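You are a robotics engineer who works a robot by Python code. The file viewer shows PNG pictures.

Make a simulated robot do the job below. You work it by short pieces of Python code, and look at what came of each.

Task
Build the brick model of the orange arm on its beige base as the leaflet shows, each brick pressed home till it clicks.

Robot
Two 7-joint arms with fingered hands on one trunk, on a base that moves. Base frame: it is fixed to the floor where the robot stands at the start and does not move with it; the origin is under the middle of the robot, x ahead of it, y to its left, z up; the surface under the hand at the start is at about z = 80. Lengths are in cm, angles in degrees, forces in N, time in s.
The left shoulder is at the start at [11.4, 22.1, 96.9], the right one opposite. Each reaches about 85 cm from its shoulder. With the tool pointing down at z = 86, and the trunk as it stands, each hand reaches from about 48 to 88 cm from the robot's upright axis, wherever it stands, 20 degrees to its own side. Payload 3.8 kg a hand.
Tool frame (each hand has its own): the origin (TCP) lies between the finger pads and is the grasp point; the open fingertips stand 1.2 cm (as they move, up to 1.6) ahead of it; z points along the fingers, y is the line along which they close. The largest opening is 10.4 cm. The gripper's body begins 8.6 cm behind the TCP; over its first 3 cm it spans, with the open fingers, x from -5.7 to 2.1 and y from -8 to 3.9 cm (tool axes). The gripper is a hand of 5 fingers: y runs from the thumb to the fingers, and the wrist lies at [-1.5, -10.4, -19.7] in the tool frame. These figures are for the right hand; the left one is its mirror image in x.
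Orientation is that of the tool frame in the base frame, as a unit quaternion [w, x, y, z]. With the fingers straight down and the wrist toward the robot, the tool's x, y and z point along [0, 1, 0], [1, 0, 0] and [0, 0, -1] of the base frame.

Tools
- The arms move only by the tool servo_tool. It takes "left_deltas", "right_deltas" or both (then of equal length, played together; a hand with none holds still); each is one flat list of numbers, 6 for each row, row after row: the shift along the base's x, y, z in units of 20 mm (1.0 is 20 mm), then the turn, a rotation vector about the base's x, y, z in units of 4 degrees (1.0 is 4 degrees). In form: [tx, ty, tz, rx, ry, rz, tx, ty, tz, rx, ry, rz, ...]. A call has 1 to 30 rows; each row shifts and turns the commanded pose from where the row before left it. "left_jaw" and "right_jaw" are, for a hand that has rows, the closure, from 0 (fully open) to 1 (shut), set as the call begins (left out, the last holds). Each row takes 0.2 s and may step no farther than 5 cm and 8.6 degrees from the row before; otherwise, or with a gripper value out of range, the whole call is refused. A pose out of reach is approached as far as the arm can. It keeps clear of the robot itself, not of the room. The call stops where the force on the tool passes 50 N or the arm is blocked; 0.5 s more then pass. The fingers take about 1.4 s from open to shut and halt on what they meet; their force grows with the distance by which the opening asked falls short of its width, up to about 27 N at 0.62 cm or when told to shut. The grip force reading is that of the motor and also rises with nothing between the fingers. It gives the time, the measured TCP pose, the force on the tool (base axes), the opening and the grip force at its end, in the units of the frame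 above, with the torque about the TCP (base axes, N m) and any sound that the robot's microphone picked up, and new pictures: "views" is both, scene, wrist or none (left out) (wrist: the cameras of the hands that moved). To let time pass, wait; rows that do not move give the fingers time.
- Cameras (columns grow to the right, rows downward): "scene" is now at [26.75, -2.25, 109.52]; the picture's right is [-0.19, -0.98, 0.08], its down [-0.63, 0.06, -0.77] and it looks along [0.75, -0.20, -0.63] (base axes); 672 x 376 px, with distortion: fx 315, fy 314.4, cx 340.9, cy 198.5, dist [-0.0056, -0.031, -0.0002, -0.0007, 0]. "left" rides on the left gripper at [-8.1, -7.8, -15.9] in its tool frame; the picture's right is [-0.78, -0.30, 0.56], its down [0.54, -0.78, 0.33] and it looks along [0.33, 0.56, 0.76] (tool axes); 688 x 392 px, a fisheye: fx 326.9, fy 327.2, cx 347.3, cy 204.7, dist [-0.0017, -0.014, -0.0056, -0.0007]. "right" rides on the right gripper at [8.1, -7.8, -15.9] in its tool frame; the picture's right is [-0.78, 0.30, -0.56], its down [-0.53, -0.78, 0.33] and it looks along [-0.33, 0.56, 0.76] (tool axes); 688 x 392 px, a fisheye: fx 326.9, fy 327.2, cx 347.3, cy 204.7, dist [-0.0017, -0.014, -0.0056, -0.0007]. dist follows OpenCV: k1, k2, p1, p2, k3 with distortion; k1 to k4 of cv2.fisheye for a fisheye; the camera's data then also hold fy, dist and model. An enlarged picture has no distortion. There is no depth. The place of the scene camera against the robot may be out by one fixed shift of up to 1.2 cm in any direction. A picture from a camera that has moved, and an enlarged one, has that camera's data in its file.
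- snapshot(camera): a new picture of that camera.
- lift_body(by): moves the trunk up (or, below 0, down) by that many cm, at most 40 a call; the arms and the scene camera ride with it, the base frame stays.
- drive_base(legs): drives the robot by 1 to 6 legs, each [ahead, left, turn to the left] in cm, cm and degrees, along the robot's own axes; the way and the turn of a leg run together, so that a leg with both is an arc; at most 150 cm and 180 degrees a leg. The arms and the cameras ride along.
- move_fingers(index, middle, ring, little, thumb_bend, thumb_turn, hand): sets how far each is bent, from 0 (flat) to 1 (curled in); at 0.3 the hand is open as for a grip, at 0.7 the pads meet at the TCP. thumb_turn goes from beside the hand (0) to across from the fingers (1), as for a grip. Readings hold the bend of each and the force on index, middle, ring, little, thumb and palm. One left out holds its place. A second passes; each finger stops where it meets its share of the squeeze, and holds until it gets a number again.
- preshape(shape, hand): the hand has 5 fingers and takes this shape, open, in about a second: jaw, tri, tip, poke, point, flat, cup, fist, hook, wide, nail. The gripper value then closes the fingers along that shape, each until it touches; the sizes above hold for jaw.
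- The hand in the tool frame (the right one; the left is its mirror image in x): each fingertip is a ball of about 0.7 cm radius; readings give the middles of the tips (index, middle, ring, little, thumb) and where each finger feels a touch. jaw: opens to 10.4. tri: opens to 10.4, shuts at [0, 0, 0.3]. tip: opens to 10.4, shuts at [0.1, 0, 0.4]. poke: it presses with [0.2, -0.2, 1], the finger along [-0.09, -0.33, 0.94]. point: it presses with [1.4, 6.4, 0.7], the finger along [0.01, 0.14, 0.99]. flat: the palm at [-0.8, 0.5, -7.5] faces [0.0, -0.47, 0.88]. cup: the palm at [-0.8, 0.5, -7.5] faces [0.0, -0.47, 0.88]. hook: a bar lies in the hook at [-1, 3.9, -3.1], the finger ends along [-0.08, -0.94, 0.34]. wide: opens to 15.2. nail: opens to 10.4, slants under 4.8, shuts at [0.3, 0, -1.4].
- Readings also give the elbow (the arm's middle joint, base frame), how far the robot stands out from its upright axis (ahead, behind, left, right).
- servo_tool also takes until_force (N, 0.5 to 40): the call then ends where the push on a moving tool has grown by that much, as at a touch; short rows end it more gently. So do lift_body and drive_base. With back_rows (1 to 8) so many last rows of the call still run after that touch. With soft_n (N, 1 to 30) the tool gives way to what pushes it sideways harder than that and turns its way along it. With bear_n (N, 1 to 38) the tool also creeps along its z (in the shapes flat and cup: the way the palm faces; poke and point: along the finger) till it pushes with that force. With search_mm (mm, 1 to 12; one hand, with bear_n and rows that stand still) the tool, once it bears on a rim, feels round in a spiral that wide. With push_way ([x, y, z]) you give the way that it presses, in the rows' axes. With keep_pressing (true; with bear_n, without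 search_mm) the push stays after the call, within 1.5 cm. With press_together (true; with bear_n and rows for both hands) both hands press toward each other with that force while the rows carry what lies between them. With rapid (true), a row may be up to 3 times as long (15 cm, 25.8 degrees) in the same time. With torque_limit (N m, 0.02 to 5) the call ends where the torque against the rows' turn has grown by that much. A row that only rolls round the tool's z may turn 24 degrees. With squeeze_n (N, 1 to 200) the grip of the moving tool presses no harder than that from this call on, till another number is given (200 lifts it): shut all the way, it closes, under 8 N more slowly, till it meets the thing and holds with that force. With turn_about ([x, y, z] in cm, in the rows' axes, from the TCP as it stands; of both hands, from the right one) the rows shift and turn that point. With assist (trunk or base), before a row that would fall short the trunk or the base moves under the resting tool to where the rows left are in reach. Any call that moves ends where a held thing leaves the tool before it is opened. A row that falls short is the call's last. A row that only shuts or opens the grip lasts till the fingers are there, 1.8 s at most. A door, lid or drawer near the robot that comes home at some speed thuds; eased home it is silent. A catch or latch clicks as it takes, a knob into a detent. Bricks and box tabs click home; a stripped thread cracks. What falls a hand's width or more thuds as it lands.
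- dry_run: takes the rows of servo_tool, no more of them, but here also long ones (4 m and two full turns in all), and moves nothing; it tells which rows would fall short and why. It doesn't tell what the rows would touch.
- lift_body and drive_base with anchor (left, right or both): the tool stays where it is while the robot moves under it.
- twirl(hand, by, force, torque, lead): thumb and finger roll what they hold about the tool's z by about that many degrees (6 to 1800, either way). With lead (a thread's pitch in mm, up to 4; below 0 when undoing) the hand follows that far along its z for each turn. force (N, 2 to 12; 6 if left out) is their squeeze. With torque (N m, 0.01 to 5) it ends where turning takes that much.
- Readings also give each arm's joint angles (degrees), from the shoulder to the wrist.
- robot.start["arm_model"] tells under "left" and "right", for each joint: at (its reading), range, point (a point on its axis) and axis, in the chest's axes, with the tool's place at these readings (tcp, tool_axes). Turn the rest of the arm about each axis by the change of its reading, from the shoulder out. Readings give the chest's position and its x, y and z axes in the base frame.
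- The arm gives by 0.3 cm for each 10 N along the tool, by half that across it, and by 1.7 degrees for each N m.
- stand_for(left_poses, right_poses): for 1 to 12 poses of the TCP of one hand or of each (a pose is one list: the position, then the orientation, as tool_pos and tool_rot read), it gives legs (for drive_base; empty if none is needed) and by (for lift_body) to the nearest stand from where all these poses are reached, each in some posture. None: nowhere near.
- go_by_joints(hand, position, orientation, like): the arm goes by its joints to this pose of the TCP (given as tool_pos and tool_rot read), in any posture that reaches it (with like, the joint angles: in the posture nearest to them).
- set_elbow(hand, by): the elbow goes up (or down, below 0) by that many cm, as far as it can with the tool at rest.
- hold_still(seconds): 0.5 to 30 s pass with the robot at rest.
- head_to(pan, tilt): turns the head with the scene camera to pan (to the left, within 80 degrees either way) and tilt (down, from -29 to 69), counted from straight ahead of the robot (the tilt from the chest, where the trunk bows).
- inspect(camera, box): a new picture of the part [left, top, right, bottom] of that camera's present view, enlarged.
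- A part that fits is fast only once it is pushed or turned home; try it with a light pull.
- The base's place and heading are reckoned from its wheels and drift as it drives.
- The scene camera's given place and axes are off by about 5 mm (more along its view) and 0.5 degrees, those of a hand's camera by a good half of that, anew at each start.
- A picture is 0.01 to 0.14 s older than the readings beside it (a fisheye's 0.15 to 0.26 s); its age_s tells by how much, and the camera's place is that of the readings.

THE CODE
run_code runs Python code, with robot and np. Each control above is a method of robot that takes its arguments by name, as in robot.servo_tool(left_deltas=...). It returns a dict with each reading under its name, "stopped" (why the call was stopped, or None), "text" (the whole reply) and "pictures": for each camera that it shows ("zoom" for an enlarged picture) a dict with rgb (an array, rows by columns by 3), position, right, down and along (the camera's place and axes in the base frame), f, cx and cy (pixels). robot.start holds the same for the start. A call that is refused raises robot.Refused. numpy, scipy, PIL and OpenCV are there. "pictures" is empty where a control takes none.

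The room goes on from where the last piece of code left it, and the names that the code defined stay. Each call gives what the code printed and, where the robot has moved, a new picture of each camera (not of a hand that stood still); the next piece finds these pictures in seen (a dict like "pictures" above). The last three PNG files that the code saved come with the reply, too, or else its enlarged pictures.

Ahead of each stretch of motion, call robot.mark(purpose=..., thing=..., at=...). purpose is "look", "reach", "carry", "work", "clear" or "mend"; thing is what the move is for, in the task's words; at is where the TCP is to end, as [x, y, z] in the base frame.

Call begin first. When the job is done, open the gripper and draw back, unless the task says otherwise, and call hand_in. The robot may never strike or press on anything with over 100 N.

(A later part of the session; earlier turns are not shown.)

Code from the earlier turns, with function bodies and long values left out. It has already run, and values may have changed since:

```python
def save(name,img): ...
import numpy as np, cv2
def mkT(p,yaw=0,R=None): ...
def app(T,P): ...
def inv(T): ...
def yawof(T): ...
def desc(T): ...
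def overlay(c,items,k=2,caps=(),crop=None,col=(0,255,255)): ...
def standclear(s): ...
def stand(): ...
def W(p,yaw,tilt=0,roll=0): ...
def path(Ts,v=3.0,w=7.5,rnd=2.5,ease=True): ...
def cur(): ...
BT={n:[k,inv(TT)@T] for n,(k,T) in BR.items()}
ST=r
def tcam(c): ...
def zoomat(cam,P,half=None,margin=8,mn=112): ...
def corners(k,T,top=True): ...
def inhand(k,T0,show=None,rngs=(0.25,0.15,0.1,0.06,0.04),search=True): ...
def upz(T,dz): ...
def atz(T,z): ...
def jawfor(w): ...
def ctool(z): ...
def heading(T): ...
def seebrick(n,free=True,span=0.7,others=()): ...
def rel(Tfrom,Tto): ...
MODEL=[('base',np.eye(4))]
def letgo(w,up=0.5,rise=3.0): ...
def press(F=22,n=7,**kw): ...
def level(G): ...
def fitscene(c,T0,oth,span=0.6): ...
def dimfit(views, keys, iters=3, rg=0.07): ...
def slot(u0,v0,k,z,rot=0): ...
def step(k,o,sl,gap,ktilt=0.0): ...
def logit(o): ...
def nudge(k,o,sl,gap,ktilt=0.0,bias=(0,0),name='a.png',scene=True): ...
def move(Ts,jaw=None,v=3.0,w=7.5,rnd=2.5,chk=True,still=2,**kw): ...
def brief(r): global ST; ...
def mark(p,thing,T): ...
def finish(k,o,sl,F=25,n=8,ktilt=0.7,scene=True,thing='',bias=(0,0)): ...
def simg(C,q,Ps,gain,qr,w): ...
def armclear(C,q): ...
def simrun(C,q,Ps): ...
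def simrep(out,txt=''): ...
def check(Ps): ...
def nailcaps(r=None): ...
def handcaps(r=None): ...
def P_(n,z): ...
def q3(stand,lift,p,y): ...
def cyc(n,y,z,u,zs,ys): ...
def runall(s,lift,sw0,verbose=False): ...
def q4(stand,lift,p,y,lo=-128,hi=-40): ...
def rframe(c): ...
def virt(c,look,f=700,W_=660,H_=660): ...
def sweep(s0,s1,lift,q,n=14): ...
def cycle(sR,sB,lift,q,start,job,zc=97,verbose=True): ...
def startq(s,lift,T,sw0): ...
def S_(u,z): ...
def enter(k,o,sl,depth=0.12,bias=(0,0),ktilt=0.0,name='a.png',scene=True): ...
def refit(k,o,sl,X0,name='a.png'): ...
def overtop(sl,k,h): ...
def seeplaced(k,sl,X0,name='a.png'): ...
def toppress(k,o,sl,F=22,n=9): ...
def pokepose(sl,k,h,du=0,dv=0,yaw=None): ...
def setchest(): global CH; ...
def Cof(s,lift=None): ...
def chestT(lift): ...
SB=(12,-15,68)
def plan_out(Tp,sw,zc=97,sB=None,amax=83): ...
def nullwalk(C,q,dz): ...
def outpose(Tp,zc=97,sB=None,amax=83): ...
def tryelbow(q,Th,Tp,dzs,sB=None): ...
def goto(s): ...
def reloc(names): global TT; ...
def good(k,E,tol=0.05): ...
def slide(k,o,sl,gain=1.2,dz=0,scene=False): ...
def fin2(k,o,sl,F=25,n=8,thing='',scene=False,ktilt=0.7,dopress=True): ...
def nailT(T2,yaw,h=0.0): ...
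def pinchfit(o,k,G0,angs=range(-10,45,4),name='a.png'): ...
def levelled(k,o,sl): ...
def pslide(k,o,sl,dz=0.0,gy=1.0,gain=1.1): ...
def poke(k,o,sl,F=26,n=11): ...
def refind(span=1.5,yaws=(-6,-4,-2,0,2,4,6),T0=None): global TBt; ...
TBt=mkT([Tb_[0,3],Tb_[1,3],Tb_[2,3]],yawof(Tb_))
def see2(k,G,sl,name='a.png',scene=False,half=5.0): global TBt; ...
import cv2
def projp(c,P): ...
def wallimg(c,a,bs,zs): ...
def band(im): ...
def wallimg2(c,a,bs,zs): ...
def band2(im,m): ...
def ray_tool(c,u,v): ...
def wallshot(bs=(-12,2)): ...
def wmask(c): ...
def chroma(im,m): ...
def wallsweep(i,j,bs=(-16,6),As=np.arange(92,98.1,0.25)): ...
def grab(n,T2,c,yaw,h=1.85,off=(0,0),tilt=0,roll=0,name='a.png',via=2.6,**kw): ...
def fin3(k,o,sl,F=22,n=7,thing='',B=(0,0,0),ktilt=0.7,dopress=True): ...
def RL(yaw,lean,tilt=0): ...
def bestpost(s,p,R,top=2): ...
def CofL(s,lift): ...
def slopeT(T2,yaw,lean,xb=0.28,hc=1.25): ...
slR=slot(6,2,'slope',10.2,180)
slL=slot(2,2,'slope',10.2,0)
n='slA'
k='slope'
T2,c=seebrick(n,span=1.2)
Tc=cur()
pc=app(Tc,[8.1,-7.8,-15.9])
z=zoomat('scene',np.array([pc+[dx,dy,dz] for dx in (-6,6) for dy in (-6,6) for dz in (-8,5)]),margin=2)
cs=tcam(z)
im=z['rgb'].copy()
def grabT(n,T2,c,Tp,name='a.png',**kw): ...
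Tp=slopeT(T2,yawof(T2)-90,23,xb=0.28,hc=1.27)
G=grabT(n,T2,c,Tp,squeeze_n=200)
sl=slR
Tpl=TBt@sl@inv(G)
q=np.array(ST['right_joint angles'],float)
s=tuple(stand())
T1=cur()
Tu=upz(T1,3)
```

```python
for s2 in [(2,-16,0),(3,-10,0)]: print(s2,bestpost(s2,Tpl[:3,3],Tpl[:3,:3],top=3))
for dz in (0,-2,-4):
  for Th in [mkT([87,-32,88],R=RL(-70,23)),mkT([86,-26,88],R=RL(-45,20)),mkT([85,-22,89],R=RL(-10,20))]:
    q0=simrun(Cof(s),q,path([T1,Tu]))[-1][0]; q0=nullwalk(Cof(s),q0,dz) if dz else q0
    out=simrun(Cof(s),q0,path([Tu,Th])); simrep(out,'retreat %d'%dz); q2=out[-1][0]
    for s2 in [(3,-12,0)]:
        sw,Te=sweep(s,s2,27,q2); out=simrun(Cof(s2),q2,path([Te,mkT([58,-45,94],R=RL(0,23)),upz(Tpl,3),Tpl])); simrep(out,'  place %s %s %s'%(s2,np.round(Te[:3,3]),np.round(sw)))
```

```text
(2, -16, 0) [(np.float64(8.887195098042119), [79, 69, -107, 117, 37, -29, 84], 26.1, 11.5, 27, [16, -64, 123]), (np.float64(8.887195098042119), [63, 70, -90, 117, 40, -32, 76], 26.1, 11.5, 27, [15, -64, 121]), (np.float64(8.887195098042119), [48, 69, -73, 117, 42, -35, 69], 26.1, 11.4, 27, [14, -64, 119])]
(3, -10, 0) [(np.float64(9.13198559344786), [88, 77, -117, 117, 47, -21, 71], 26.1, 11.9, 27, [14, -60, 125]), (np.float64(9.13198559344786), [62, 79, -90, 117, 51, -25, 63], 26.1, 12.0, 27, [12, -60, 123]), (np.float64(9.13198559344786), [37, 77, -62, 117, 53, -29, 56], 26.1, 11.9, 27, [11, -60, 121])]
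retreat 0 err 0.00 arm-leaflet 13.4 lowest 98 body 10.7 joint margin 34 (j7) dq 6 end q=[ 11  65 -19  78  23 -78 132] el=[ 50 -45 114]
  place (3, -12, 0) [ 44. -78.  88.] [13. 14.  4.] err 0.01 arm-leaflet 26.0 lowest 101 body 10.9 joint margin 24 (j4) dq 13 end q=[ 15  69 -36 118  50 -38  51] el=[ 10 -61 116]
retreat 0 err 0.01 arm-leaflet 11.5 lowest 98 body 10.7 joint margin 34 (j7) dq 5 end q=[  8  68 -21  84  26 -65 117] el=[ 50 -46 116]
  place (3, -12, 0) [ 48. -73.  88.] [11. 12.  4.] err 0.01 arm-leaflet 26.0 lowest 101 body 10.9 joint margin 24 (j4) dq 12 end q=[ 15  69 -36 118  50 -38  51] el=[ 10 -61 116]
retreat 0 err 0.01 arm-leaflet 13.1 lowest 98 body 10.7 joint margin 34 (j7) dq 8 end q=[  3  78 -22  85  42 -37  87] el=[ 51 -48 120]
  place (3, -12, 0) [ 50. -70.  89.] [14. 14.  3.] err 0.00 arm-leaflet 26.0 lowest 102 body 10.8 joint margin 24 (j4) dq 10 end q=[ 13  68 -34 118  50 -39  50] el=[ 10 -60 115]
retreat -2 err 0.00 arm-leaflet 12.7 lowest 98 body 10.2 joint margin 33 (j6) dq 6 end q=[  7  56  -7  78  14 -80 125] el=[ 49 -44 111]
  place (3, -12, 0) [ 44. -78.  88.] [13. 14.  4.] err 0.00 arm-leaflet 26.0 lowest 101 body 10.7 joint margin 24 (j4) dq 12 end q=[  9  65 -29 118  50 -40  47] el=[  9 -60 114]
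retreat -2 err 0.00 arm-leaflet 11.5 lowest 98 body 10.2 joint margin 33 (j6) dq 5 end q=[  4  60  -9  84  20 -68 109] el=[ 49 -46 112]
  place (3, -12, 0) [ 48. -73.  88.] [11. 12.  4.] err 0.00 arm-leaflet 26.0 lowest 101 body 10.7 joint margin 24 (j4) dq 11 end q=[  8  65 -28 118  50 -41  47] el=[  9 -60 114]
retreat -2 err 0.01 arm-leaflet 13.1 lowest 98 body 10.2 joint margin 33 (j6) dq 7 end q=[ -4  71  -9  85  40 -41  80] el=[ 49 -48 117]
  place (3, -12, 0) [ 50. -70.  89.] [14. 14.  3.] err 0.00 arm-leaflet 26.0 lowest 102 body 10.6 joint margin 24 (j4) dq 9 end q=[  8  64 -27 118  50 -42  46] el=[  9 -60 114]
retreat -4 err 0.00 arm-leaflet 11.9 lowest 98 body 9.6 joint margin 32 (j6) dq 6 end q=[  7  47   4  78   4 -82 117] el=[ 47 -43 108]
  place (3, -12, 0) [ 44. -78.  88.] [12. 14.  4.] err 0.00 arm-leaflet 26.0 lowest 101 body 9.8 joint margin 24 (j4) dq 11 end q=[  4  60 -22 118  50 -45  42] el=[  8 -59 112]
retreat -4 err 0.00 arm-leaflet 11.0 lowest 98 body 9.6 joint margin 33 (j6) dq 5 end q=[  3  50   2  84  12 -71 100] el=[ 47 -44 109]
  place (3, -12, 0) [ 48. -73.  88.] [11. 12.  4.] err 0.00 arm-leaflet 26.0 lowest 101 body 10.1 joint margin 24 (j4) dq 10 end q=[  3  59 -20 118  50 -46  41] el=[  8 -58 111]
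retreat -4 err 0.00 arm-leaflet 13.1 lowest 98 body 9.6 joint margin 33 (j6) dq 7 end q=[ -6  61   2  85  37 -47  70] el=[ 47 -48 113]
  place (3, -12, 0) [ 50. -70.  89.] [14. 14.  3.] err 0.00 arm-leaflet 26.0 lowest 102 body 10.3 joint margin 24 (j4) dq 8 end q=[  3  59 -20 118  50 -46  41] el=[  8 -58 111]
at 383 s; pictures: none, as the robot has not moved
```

```python
mark('carry','orange slope',Tpl); SP=(3,-12.5,0)
Th=mkT([86,-27,92],R=RL(-48,20))
out=simrun(Cof(s),q,path([T1,Tu,Th])); simrep(out,'retreat'); q2=out[-1][0]
way=[mkT([58,-45,95.5],R=RL(0,23)),upz(Tpl,3.2),upz(Tpl,1.6)]
sw,Te=sweep(s,SP,27,q2); out=simrun(Cof(SP),q2,path([Te]+way)); simrep(out,'  place %s %s %s'%(np.round(Te[:3,3]),np.round(sw),np.round(standclear(SP))))
assert out[-1][0][0]>-20 and sw.min()>2.5
MINWALL=-2.0; move([Tu,Th],still=0); MINWALL=0.5
goto(SP)
move(way,still=3)
o=see2(k,G,sl)
```

```text
retreat err 0.01 arm-leaflet 12.0 lowest 95 body 10.1 joint margin 35 (j6) dq 10 end q=[  6  73 -17  89  30 -70 118] el=[ 51 -47 118]
  place [ 47. -74.  92.] [12. 12.  4.] [18. 17. 20.] err 0.01 arm-leaflet 26.6 lowest 105 body 10.8 joint margin 24 (j4) dq 12 end q=[ 13  67 -31 120  51 -42  50] el=[ 10 -61 115]
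rows 10 hand-leaflet 12.4 hand-wall -1.4 | ok | err 0.01 arm-leaflet 12.0 lowest 95 body 10.2 joint margin 34 (j6) dq 9 end q=[  4  74 -16  90  31 -70 119] el=[ 51 -48 119]
t=385.4 tcp=[ 86.08 -27.04  92.02] yaw=-48.1 tilt=[-0.4 19.9] F=[ 0.1  0.3 -0.4] w=2.26 ff=[12, 13, 0, 0, 25, 0] el=[ 51 -47 118] q=[  4  74 -17  90  30 -70 119]  
t=387.8 tcp=[ 46.82 -74.08  91.94] yaw=-95.5 tilt=[-0.4 20.1] F=[-0.6 -0.3  0. ] w=2.26 ff=[12, 13, 0, 0, 25, 0] el=[  8 -62 119] q=[  4  74 -16  90  30 -70 119]  
stand [  3.6  -11.82  -0.71] [17.  16.2 21. ]
rows 21 hand-leaflet 12.3 hand-wall 30.3 | ok | err 0.01 arm-leaflet 26.6 lowest 105 body 10.8 joint margin 24 (j4) dq 12 end q=[ 13  67 -32 120  51 -41  50] el=[ 10 -61 115]
t=392.8 tcp=[ 47.19 -32.74  93.94] yaw=2.1 tilt=[-1.3 23.8] F=[ 0.  -0.2  0.4] w=2.28 ff=[12, 13, 0, 0, 25, 0] el=[  9 -61 116] q=[ 12  68 -31 120  52 -42  49]  
base p=[46.815 -30.981 80.048] yaw=-89.24 pitch=-0.22 roll=-0.10 inl 0.81 n 2552
 hand cam: p=[-0.207 -0.023 1.525] yaw=0.49 pitch=-1.02 roll=0.11 inl 0.77
 in tool p=[-0.751 -0.288 1.302] yaw=0.79 pitch=-23.14 roll=-178.68
 OFF SLOT p=[-0.207 -0.023 1.525] yaw=0.49 pitch=-1.02 roll=0.11
at 393 s; pictures: scene, right, left, a.png
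```

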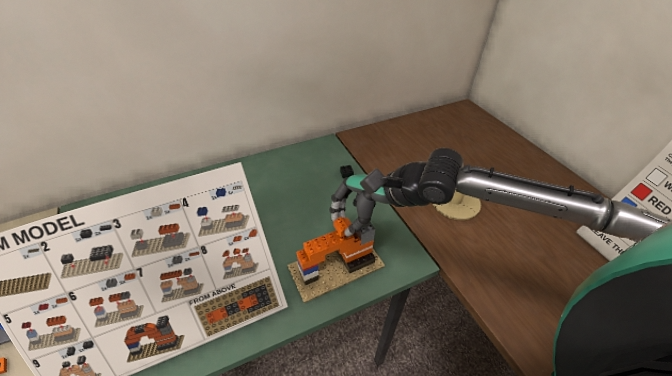

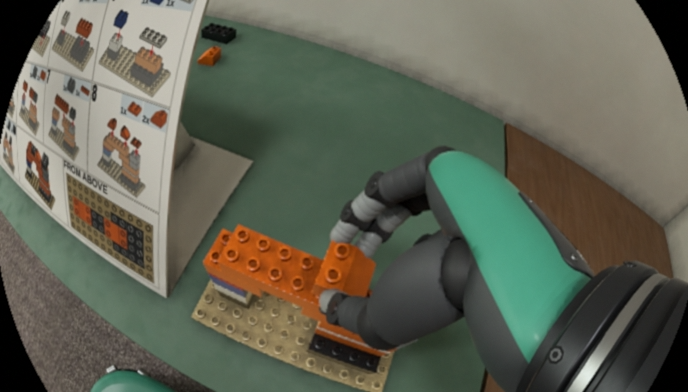

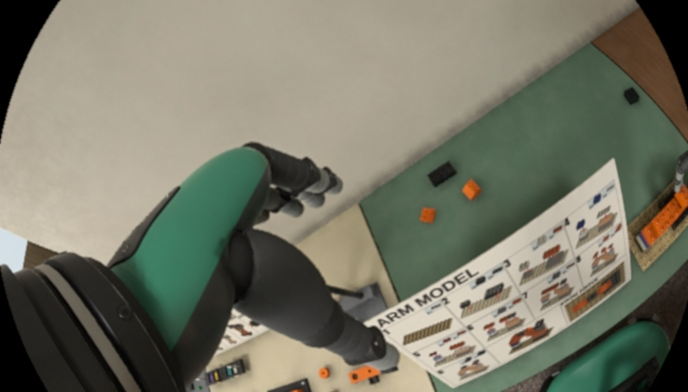

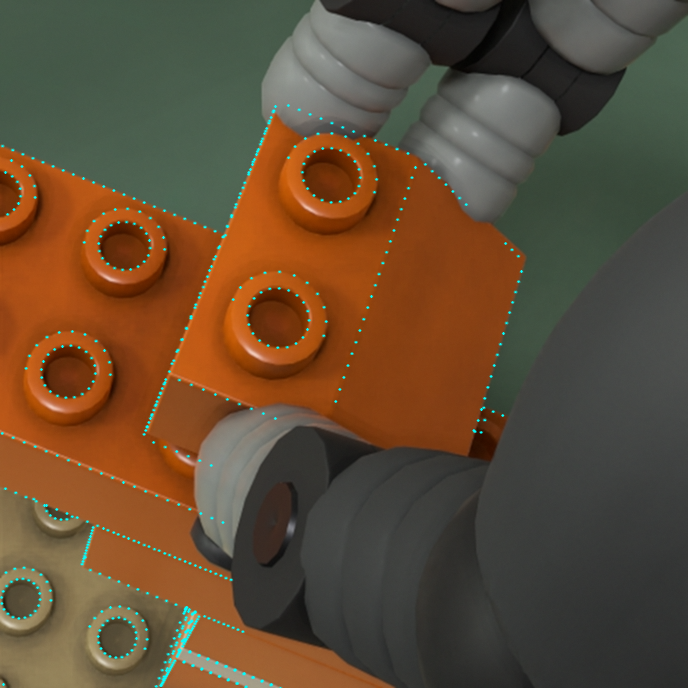

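```python
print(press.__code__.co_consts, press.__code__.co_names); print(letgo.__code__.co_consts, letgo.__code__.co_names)
o=fin3(k,o,sl,22,7,'orange slope',dopress=False)
```

```text
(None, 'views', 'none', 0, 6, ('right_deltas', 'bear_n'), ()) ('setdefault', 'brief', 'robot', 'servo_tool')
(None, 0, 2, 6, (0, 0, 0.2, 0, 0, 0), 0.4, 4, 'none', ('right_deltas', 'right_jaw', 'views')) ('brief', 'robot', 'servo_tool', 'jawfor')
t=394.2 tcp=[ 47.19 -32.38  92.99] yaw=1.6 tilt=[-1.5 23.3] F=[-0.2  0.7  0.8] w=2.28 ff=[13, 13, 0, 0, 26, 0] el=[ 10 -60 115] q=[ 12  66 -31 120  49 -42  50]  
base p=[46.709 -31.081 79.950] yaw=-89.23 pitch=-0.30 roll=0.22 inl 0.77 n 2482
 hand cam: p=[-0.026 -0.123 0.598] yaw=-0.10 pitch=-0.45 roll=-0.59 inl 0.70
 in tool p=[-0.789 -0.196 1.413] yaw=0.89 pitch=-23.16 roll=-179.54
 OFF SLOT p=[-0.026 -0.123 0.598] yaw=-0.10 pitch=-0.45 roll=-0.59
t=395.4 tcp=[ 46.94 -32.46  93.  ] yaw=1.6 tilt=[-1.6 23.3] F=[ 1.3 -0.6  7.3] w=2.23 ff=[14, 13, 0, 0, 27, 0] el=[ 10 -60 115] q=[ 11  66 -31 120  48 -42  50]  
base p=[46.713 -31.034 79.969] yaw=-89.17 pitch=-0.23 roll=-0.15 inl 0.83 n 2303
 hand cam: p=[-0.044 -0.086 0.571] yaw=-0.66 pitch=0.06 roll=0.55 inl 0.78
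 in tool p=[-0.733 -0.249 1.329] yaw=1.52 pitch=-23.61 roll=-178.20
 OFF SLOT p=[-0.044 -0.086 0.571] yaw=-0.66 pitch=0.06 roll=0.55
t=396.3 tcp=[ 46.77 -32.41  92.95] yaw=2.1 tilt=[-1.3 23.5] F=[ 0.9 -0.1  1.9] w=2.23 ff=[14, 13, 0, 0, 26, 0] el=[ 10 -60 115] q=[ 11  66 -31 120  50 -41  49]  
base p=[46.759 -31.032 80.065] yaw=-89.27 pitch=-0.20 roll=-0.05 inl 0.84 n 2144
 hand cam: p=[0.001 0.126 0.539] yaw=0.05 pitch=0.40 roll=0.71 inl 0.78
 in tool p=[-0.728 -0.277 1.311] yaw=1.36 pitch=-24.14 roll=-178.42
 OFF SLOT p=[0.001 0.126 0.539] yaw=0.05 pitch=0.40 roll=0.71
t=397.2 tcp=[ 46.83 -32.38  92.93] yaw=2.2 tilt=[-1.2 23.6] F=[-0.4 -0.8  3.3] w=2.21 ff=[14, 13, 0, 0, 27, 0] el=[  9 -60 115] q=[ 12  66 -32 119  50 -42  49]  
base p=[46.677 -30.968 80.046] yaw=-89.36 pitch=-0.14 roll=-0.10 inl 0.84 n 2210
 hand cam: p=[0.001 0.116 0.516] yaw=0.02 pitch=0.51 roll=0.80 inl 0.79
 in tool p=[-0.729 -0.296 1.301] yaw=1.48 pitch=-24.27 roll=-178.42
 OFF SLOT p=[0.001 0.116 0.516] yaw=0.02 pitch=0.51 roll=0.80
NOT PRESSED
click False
at 397 s; pictures: scene, right, a.png
```

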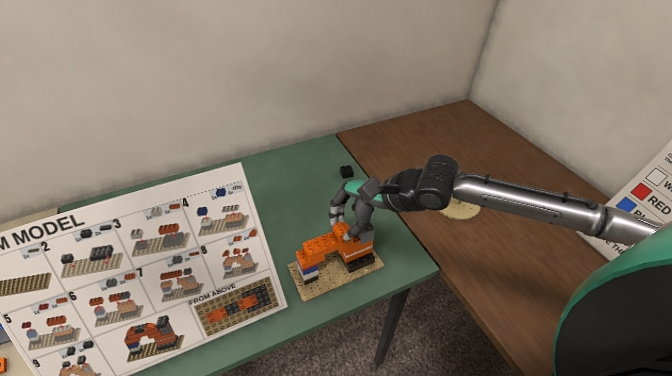

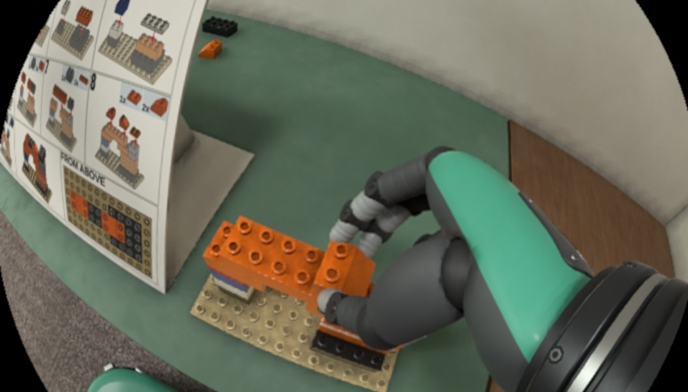

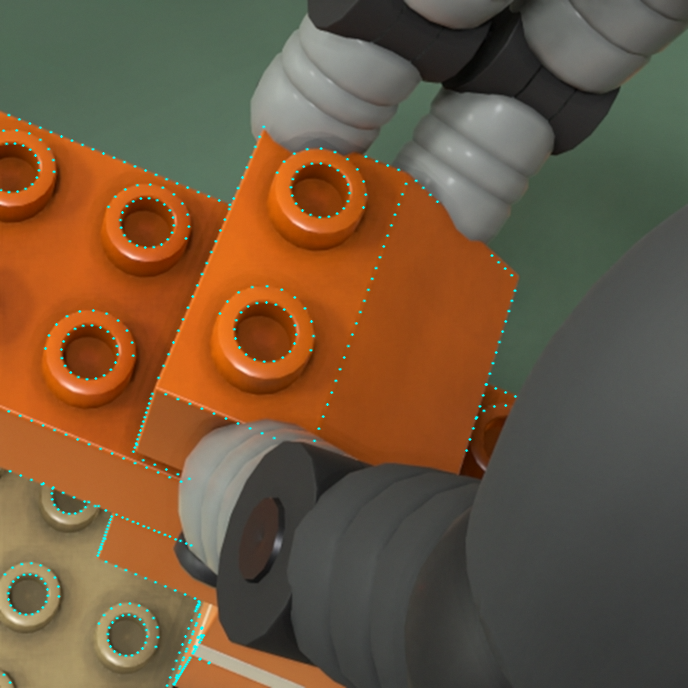

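```python
def atdepth(o,sl,z):
    """offset if the part's true height over the slot is z (slide the fit along the line of sight)"""
    cp=app(inv(sl),np.array(o['c1']['position'])); p=o['E'][:3,3]; d=cp-p; return p+d*(z-p[2])/d[2]
print(np.round(atdepth(o,sl,0.40),3), np.round(atdepth(o,sl,0.33),3))
o_=see2(k,o['G'],sl,scene=True)
```

```text
[-0.01  0.07  0.4 ] [-0.01  0.04  0.33]
base p=[46.686 -30.960 80.032] yaw=-89.36 pitch=-0.12 roll=-0.08 inl 0.83 n 2258
 hand cam: p=[-0.004 0.117 0.525] yaw=0.03 pitch=0.55 roll=0.78 inl 0.80
 scene: model inl 0.91 n 3767 s 0.57 off [-0.14  0.04  0.32], brick points 187 both inl 0.82
 in tool p=[-0.816 -0.175 1.453] yaw=1.78 pitch=-24.79 roll=-179.81
 OFF SLOT p=[-0.020 -0.004 0.359] yaw=-0.27 pitch=1.04 roll=-0.45
at 397 s; pictures: a.png
```

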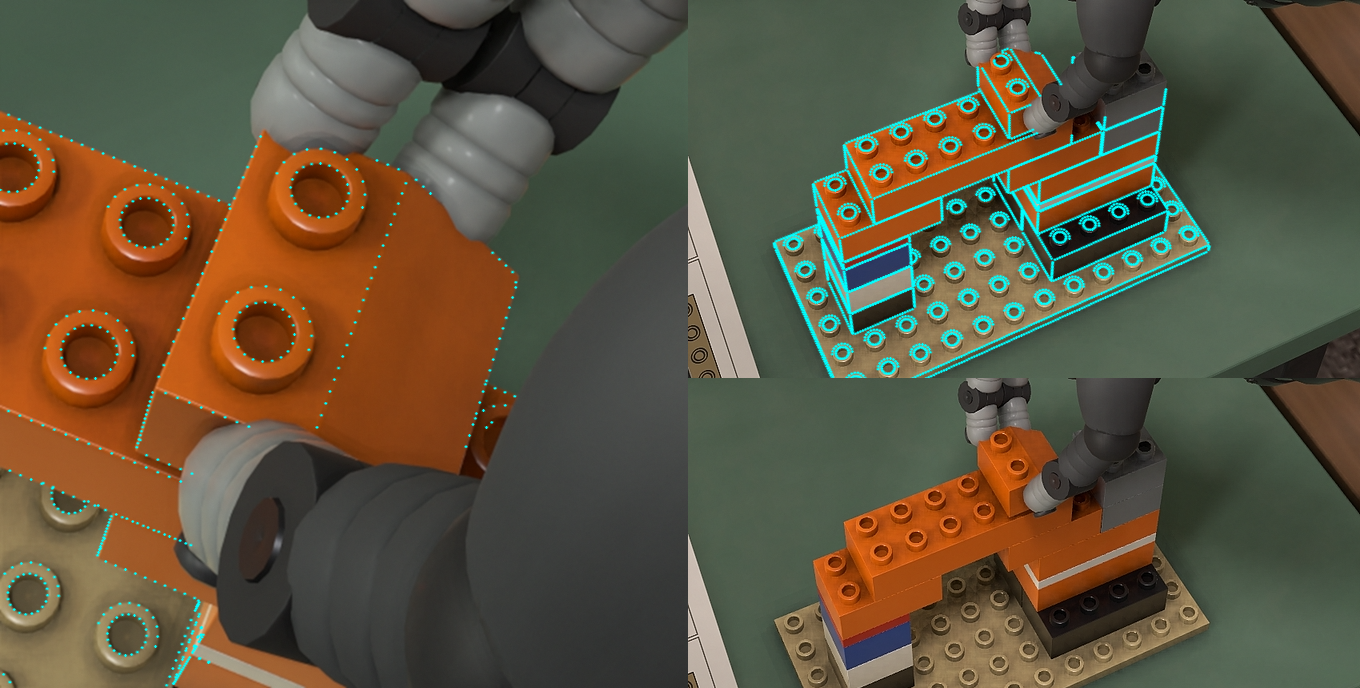

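```python
r=press(21,7,push_way=[0,0,-1]); print('click' in r['text'], r.get('right_touch')); o=see2(k,o['G'],sl,scene=True)
```

```text
t=398.9 tcp=[ 46.96 -32.37  92.43] yaw=2.4 tilt=[-1.7 23.5] F=[-1.8 -3.3 19.7] w=2.27 ff=[14, 14, 0, 0, 30, 0] el=[ 10 -60 114] q=[ 12  66 -32 118  49 -40  48]  ['heard: click']
True [[0.92, 1.52, 0.37], [-0.98, 1.4, 0.38], None, None, [0.14, -1.65, 0.31]]
base p=[46.703 -31.009 79.871] yaw=-89.35 pitch=-0.10 roll=-0.21 inl 0.85 n 2136
 hand cam: p=[-0.008 0.065 0.136] yaw=-0.24 pitch=0.11 roll=0.28 inl 0.77
 scene: model inl 0.91 n 3748 s 0.59 off [-0.04 -0.05 -0.05], brick points 195 both inl 0.78
 in tool p=[-0.718 -0.224 1.343] yaw=2.29 pitch=-24.30 roll=-179.48
 OFF SLOT p=[-0.020 -0.016 0.031] yaw=-0.40 pitch=0.53 roll=-0.56
at 399 s; pictures: scene, right, a.png
```

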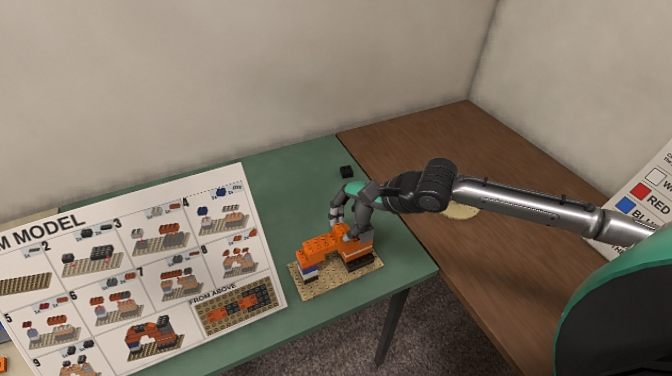

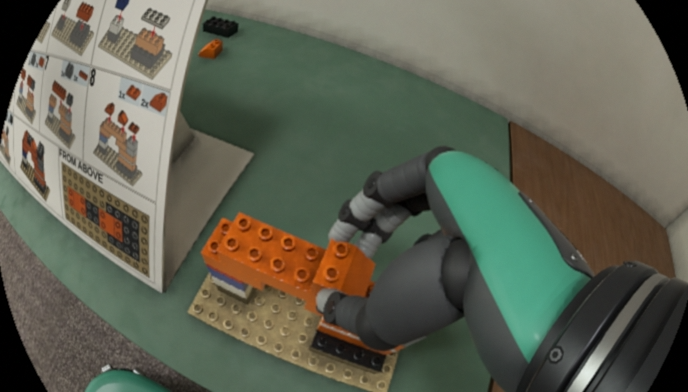

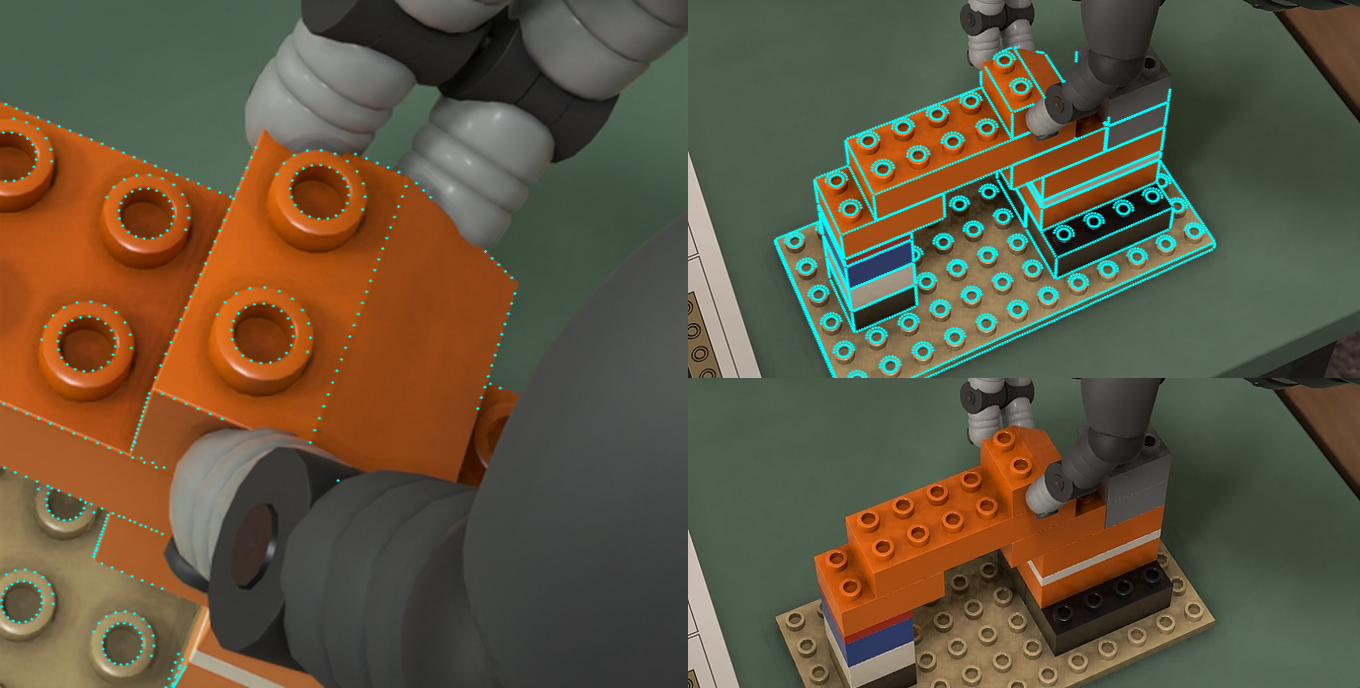

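```python
MODEL.append((k,sl))
mark('clear','orange slope',upz(cur(),4))
letgo(4.8,up=1.0,rise=2.8)
q=np.array(ST['right_joint angles'],float); C=Cof(stand())
n='slB'; TB_=BT[n][1]; Tp=slopeT(TB_,yawof(TB_)+90,0,xb=0.4,hc=1.02); print(desc(inv(Tp)@TB_))
for s in [(12,-15,58),(12,-15,63),SB,(12,-12,68)]:
    To,Th=outpose(Tp,zc=95,sB=s)
    out=simrun(C,q,path([cur(),upz(cur(),0.8),To])); simrep(out,'out %s %s %.0f %s'%(s,np.round(To[:3,3],1),heading(To),np.round(standclear(s),1)))
    tryelbow(out[-1][0],Th,Tp,(0,4,8),sB=s)
```

```text
t=400.5 tcp=[ 46.88 -32.33  95.15] yaw=2.1 tilt=[-1.4 23.2] F=[-1.   1.2  0.3] w=4.91 ff=[0, 0, 0, 0, 0, 0] el=[ 10 -61 116] q=[ 13  68 -30 122  52 -44  50]  
p=[0.430 0.000 1.370] yaw=180.00 pitch=0.00 roll=180.00
out (12, -15, 58) [ 51.7 -59.9  95. ] -48 [11.2  2.6 10.5] err 0.00 arm-leaflet 26.7 lowest 108 body 11.4 joint margin 21 (j4) dq 4 end q=[ 22  68 -27 100  34 -75  71] el=[ 12 -60 117]
elbow +0 sweep [7. 8. 9.] err 0.00 arm-leaflet 0.8 lowest 96 body 10.4 joint margin 40 (j6) dq 4 end q=[ 19  56 -34  84  21 -61  75] el=[ 55 -31 111]
elbow +4 sweep [7. 8. 9.] err 0.02 arm-leaflet 2.3 lowest 96 body 10.9 joint margin 44 (j4) dq 4 end q=[ 33  63 -56  84  27 -57  84] el=[ 58 -30 115]
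elbow +8 sweep [7. 8. 9.] err 0.02 arm-leaflet 4.4 lowest 96 body 11.2 joint margin 44 (j4) dq 4 end q=[ 64  66 -98  84  35 -51  98] el=[ 60 -28 120]
out (12, -15, 63) [ 47.3 -63.9  95. ] -53 [ 9.9  3.  10.8] err 0.01 arm-leaflet 26.7 lowest 108 body 11.5 joint margin 21 (j4) dq 5 end q=[  9  80 -21 104  40 -69  80] el=[  8 -63 122]
elbow +0 sweep [7. 8. 9.] err 0.01 arm-leaflet 1.8 lowest 96 body 11.1 joint margin 40 (j4) dq 4 end q=[ 10  63 -29  88  23 -59  81] el=[ 57 -31 113]
elbow +4 sweep [7. 8. 9.] err 0.02 arm-leaflet 5.0 lowest 96 body 11.7 joint margin 40 (j4) dq 4 end q=[  66   73 -103   88   34  -49  102] el=[ 61 -27 122]
elbow +8 sweep [7. 8. 9.] err 0.01 arm-leaflet 5.4 lowest 96 body 11.4 joint margin 0 (j3) dq 6 end q=[  98   65 -146   88   39  -42  117] el=[ 62 -23 126]
out (12, -15, 68) [ 42.6 -67.5  95. ] -58 [ 8.4  3.5 11.3] err 0.00 arm-leaflet 26.7 lowest 108 body 11.5 joint margin 19 (j4) dq 7 end q=[ -2 102 -26 107  49 -54  97] el=[  8 -63 132]
elbow +0 sweep [8. 8. 9.] err 0.00 arm-leaflet 3.3 lowest 96 body 11.7 joint margin 37 (j4) dq 7 end q=[ -2  72 -25  91  26 -56  90] el=[ 59 -30 117]
elbow +4 sweep [8. 8. 9.] err 0.07 arm-leaflet 5.4 lowest 96 body 10.7 joint margin 0 (j1) dq 17 end q=[-66 127   0  91  36 -32 143] el=[ 61 -14 131]
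elbow +8 sweep [8. 8. 9.] err 0.07 arm-leaflet 5.4 lowest 96 body 10.7 joint margin 0 (j1) dq 11 end q=[-66 127   0  91  36 -32 143] el=[ 61 -14 131]
out (12, -12, 68) [ 39.8 -68.6  95. ] -58 [ 9.5  3.5 14.3] err 0.00 arm-leaflet 26.7 lowest 108 body 11.5 joint margin 18 (j4) dq 9 end q=[  0 110 -34 110  49 -46 103] el=[  8 -62 136]
elbow +0 sweep [7. 8. 9.] err 0.00 arm-leaflet 4.7 lowest 96 body 12.0 joint margin 34 (j4) dq 7 end q=[ -5  80 -30  95  28 -50  98] el=[ 60 -28 121]
elbow +4 sweep [7. 8. 9.] err 0.02 arm-leaflet 5.4 lowest 96 body 11.3 joint margin 0 (j1) dq 19 end q=[-66 106  13  95  32 -40 123] el=[ 62 -20 128]
elbow +8 sweep [7. 8. 9.] err 0.01 arm-leaflet 5.4 lowest 96 body 9.7 joint margin 4 (j1) dq 8 end q=[-62 122  -3  95  30 -33 144] el=[ 62 -14 131]
at 401 s; pictures: scene, right
```

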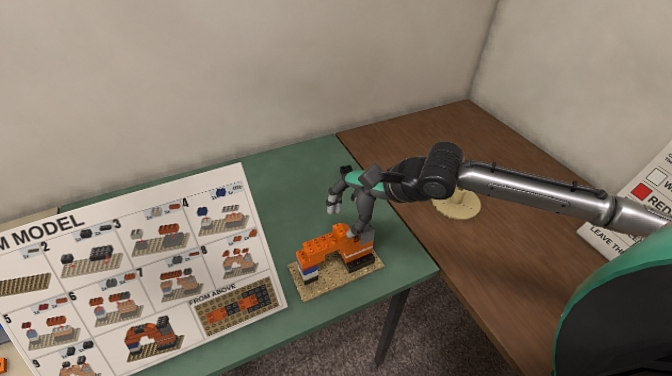

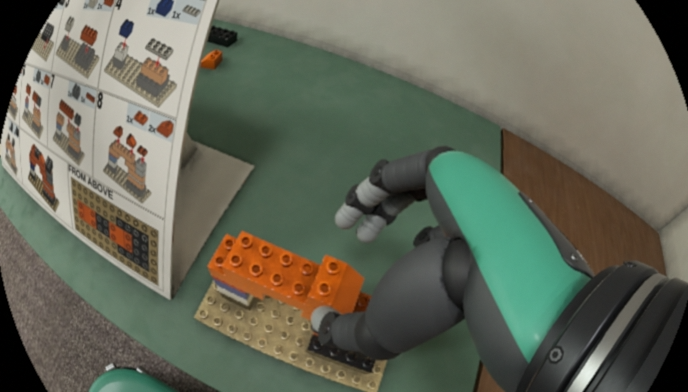

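```python
SD=(12,-12.3,68); mark('reach','orange slope',Tp)
To,Th=outpose(Tp,zc=95,sB=SD)
move([upz(cur(),0.8),To],jaw=jawfor(5.0),still=0)
q=np.array(ST['right_joint angles'],float); tryelbow(q,Th,Tp,(0,),sB=SD)
sw=sweep(tuple(stand()),SD,27,q)[0]; assert sw.min()>4
goto(SD)
reloc(['slB','k24C','op'])
Tp=slopeT(TB_,yawof(TB_)+90,0,xb=0.4,hc=1.02)
print(check(path([cur(),upz(Tp,3.8),Tp])))
```

```text
rows 15 hand-leaflet 12.1 hand-wall 40.9 | ok | err 0.00 arm-leaflet 26.7 lowest 108 body 11.5 joint margin 18 (j4) dq 9 end q=[ -1 110 -33 110  49 -48 103] el=[  8 -62 135]
t=404.0 tcp=[ 40.29 -68.49  94.92] yaw=-58.3 tilt=[0.2 0.2] F=[ 0.8 -0.3  0.5] w=5.11 ff=[0, 0, 0, 0, 0, 0] el=[  7 -63 135] q=[  1 108 -34 110  50 -48 102]  
elbow +0 sweep [7. 8. 9.] err 0.00 arm-leaflet 4.6 lowest 96 body 12.0 joint margin 34 (j4) dq 6 end q=[ -3  80 -32  94  28 -51  98] el=[ 60 -28 120]
t=407.5 tcp=[77.33  1.98 95.02] yaw=11.2 tilt=[0.2 0.1] F=[ 1.4 -0.4  0. ] w=5.11 ff=[0, 0, 0, 0, 0, 0] el=[ 60 -27 135] q=[  1 109 -34 110  50 -48 102]  
stand [ 11.73 -12.29  68.89] [ 9.3  3.8 14.1]
reloc score 0.48 inl 0.69 shift [-0.   -0.33 -0.14] yaw -0.37
rows 7 hand-leaflet 5.7 hand-wall 9.7 | ok | err 0.00 arm-leaflet 4.8 lowest 96 body 12.0 joint margin 34 (j4) dq 6 end q=[ -3  82 -33  94  29 -49 100] el=[ 61 -27 121]
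True
at 408 s; pictures: scene, right, left, 872_zoom.png
```

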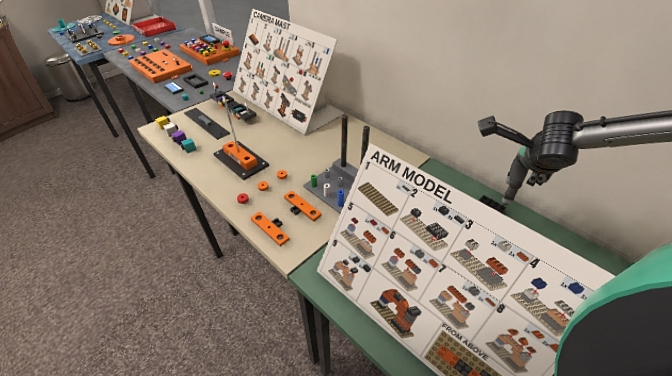

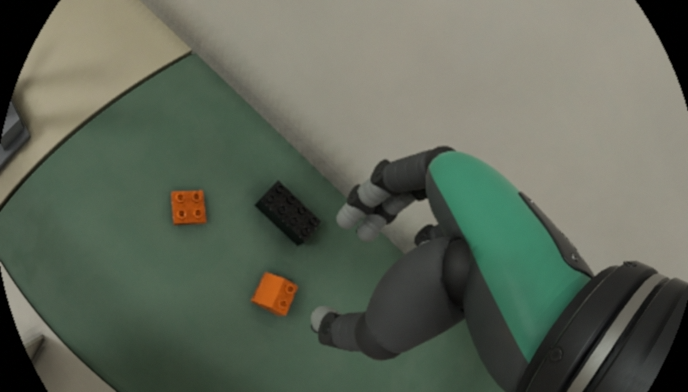

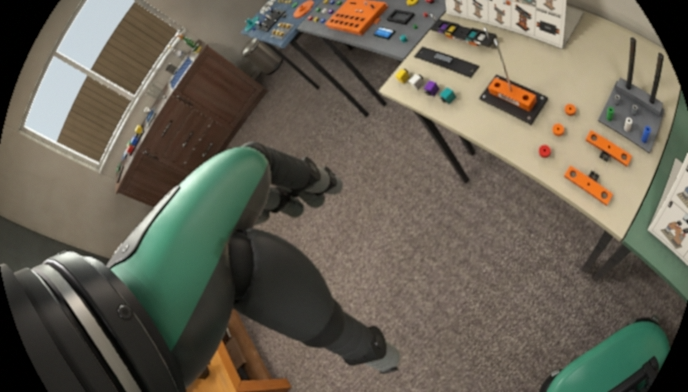

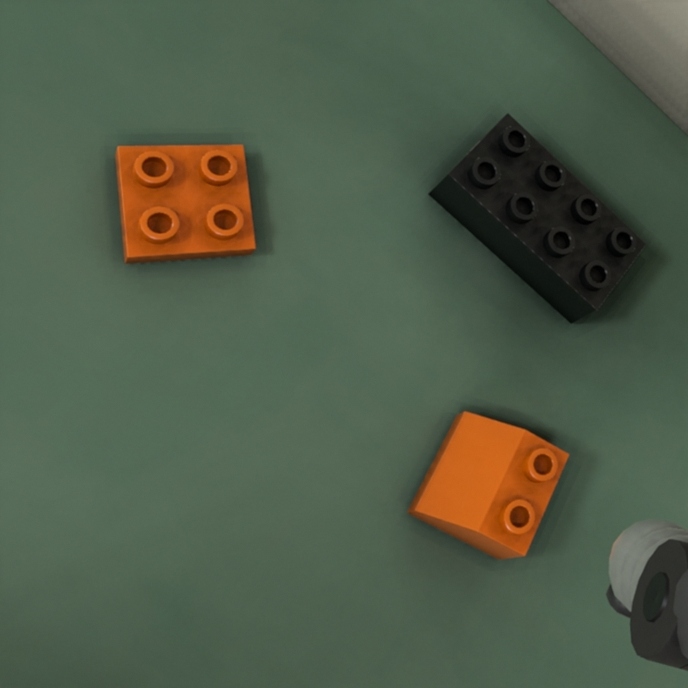

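```python
move([upz(Tp,3.9)],still=3)
T2,c=seebrick(n)
T2[2,3]=0.5*(T2[2,3]+79.95)
Tp=slopeT(T2,yawof(T2)+90,0,xb=0.4,hc=1.02)
G=grabT(n,T2,c,Tp,squeeze_n=200)
```

```text
rows 6 hand-leaflet 5.7 hand-wall 9.7 | ok | err 0.00 arm-leaflet 5.3 lowest 100 body 12.0 joint margin 34 (j4) dq 5 end q=[ -4  91 -33 100  35 -49 103] el=[ 61 -27 126]
t=409.8 tcp=[78.03  1.18 85.32] yaw=10.6 tilt=[0.4 0.2] F=[ 0.  -0.3  0.6] w=5.11 ff=[0, 0, 0, 0, 0, 0] el=[ 61 -27 126] q=[ -2  91 -34 100  35 -49 102]  
slB seen: score 0.54 p=[77.855 1.658 80.104] yaw=-79.39 pitch=0.00 roll=0.00 inl 0.88 n 258 | from map [-0.07  0.13  0.13] 0.2 | in tool [0.42 0.01 5.18]
target in tool p=[0.430 0.000 1.370] yaw=180.00 pitch=0.00 roll=180.00
t=411.3 tcp=[77.98  1.37 81.37] yaw=10.5 tilt=[-0.3 -0.1] F=[ 0.4 -0.7 -0.7] w=5.11 ff=[0, 0, 0, 0, 0, 0] el=[ 61 -27 121] q=[ -2  82 -35  94  28 -50 101]  
before closing inl 0.77 p=[0.364 -0.020 1.229] yaw=179.96 pitch=-0.34 roll=179.63
t=412.8 tcp=[77.99  1.36 81.39] yaw=10.5 tilt=[-0.3 -0.1] F=[ 0.1 -0.2  0. ] w=3.13 ff=[0, 0, 0, 0, 0, 0] el=[ 61 -27 122] q=[ -2  82 -35  94  28 -50 101]  
t=413.7 tcp=[77.99  1.36 81.38] yaw=10.5 tilt=[-0.3 -0.1] F=[ 0.1 -0.3  0.1] w=2.31 ff=[12, 14, 0, 0, 25, 0] el=[ 61 -27 122] q=[ -2  82 -35  94  28 -50 101]  
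held inl 0.85 | in tool p=[0.406 -0.155 1.314] yaw=-178.12 pitch=-0.49 roll=179.38 [[0.98, 1.38, 0.37], [-0.83, 1.4, 0.41], None, None, [0.07, -1.71, 0.26]]
contacts on brick [array([-0.63,  1.51,  0.95]), array([1.18, 1.58, 0.93]), array([ 0.38, -1.55,  1.04])]
at 414 s; pictures: scene, right, a.png
```

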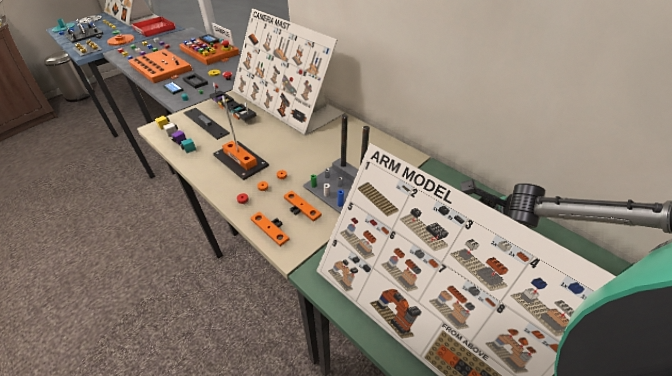

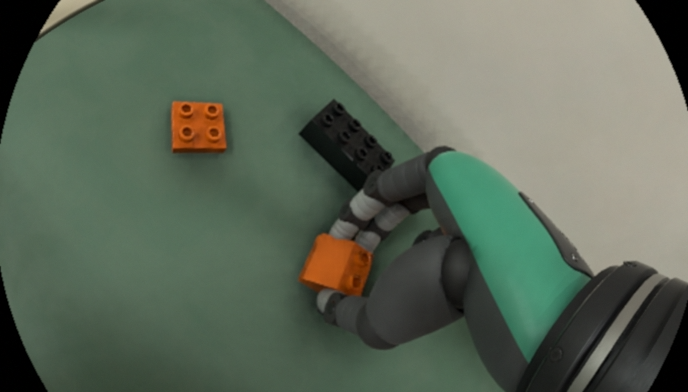

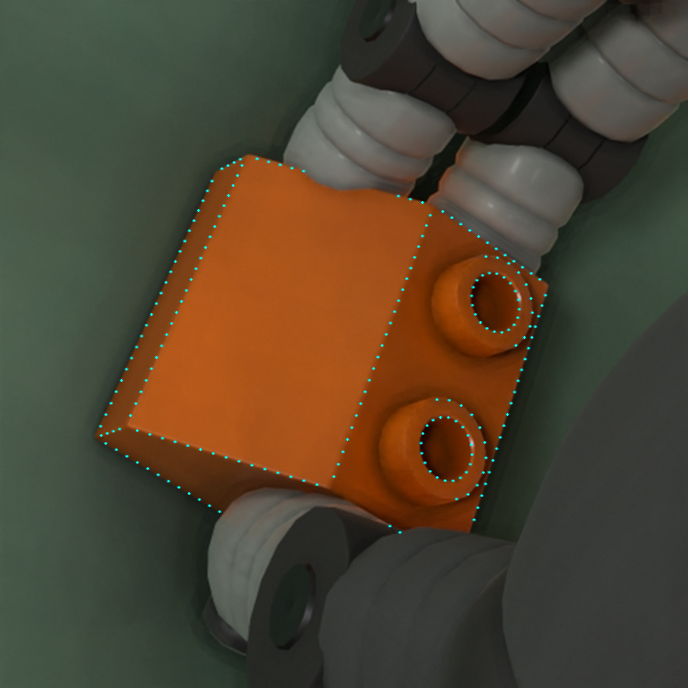

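```python
sl=slL; Gl=level(G); Tgt=TBt@sl@inv(Gl); print(desc(Tgt),heading(Tgt)); mark('carry','orange slope',Tgt)
q=np.array(ST['right_joint angles'],float); s=tuple(stand()); T1=cur()
for Th in [W([80,0,93],10),W([82,0,92],0),W([81,0,93],30)]:
    out=simrun(Cof(s),q,path([T1,upz(T1,4),Th])); simrep(out,'retreat'); q2=out[-1][0]
    way=[W([48,-42,96.2],-5),atz(Tgt,96.2),upz(Tgt,1.6)]
    for s2 in [(6,-17,2),(4,-14,0)]:
        sw,Te=sweep(s,s2,27,q2); out=simrun(Cof(s2),q2,path([Te]+way)); simrep(out,'  place %s %s %s'%(s2,np.round(Te[:3,3]),np.round(sw)))
```

```text
p=[46.822 -26.609 91.994] yaw=92.52 pitch=0.00 roll=180.00 2.524517697016207
retreat err 0.00 arm-leaflet 4.8 lowest 96 body 12.0 joint margin 38 (j2) dq 6 end q=[ -2 109 -37 105  48 -42 104] el=[ 61 -26 135]
  place (6, -17, 2) [ 44. -75.  93.] [8. 8. 7.] err 0.01 arm-leaflet 18.9 lowest 100 body 8.3 joint margin 12 (j4) dq 11 end q=[ 22  39 -45 128  13 -87  55] el=[ 19 -56 105]
  place (4, -14, 0) [ 40. -73.  93.] [8. 8. 7.] err 0.02 arm-leaflet 18.9 lowest 101 body 8.6 joint margin 17 (j4) dq 13 end q=[ 23  41 -43 124  18 -82  51] el=[ 16 -54 106]
retreat err 0.01 arm-leaflet 4.8 lowest 96 body 12.2 joint margin 44 (j4) dq 6 end q=[ -1 100 -32  99  49 -53 102] el=[ 61 -26 131]
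  place (6, -17, 2) [ 45. -77.  92.] [ 9. 10.  5.] err 0.01 arm-leaflet 18.9 lowest 100 body 8.5 joint margin 12 (j4) dq 8 end q=[ 23  41 -47 128  14 -86  56] el=[ 20 -56 106]
  place (4, -14, 0) [ 40. -75.  92.] [9. 9. 5.] err 0.00 arm-leaflet 18.9 lowest 101 body 8.7 joint margin 17 (j4) dq 8 end q=[ 25  42 -44 124  18 -82  52] el=[ 17 -54 107]
retreat err 0.01 arm-leaflet 4.8 lowest 96 body 11.8 joint margin 33 (j2) dq 9 end q=[ -6 114 -41 102  45 -20  93] el=[ 60 -25 137]
  place (6, -17, 2) [ 44. -76.  93.] [11.  9.  6.] err 0.01 arm-leaflet 18.9 lowest 100 body 8.5 joint margin 12 (j4) dq 16 end q=[ 23  40 -46 128  14 -86  56] el=[ 20 -56 106]
  place (4, -14, 0) [ 40. -74.  93.] [10.  8.  6.] err 0.02 arm-leaflet 18.9 lowest 108 body 9.0 joint margin 0 (j1) dq 16 end q=[-66 141  40 124  37 -52 108] el=[ 29 -53 134]
at 414 s; pictures: none, as the robot has not moved
```

```python
SR=(5.5,-16.5,2)
move([upz(T1,4),W([81.5,0,92.5],2)],still=0)
q=np.array(ST['right_joint angles'],float); sw,Te=sweep(tuple(stand()),SR,27,q); print(sw); assert sw.min()>4
out=simrun(Cof(SR),q,path([Te]+way)); simrep(out); assert out[-1][0][0]>0
goto(SR)
move(way,still=3)
o=see2(k,G,sl)
```

```text
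rows 7 hand-leaflet 6.0 hand-wall 6.3 | ok | err 0.00 arm-leaflet 4.8 lowest 96 body 12.2 joint margin 43 (j4) dq 5 end q=[ -1 102 -33 101  50 -51 102] el=[ 61 -26 132]
t=415.6 tcp=[81.51  0.03 92.35] yaw=2.2 tilt=[0. 0.] F=[-0.2 -0.6  0.4] w=2.28 ff=[12, 13, 0, 0, 25, 0] el=[ 61 -27 132] q=[  0 102 -34 101  50 -51 102]  
[9.05 9.38 5.91]
 err 0.01 arm-leaflet 18.9 lowest 101 body 8.5 joint margin 13 (j4) dq 8 end q=[ 23  41 -46 127  15 -86  56] el=[ 19 -56 106]
t=419.0 tcp=[ 43.83 -76.29  92.35] yaw=-65.4 tilt=[0. 0.] F=[ 0.1 -0.4  0.7] w=2.25 ff=[12, 14, 0, 0, 26, 0] el=[ 12 -67 132] q=[  0 102 -34 101  50 -51 102]  
stand [  5.28 -16.5    1.56] [13.3 14.4 16.1]
rows 20 hand-leaflet 6.1 hand-wall 39.8 | ok | err 0.01 arm-leaflet 18.9 lowest 100 body 8.4 joint margin 12 (j4) dq 8 end q=[ 24  40 -46 127  15 -86  56] el=[ 19 -56 106]
t=424.4 tcp=[ 46.78 -26.62  93.67] yaw=2.7 tilt=[0.2 0.3] F=[0.1 0.5 0.2] w=2.25 ff=[12, 14, 0, 0, 26, 0] el=[ 19 -56 106] q=[ 24  41 -46 127  15 -86  56]  
base p=[46.772 -30.868 79.726] yaw=-88.98 pitch=-0.00 roll=-0.08 inl 0.84 n 3074
 hand cam: p=[0.199 -0.156 1.536] yaw=-0.24 pitch=0.91 roll=-0.76 inl 0.87
 in tool p=[0.431 -0.147 1.309] yaw=-178.02 pitch=-0.74 roll=179.21
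 OFF SLOT p=[0.199 -0.156 1.536] yaw=-0.24 pitch=0.91 roll=-0.76
at 424 s; pictures: scene, right, left, a.png
```

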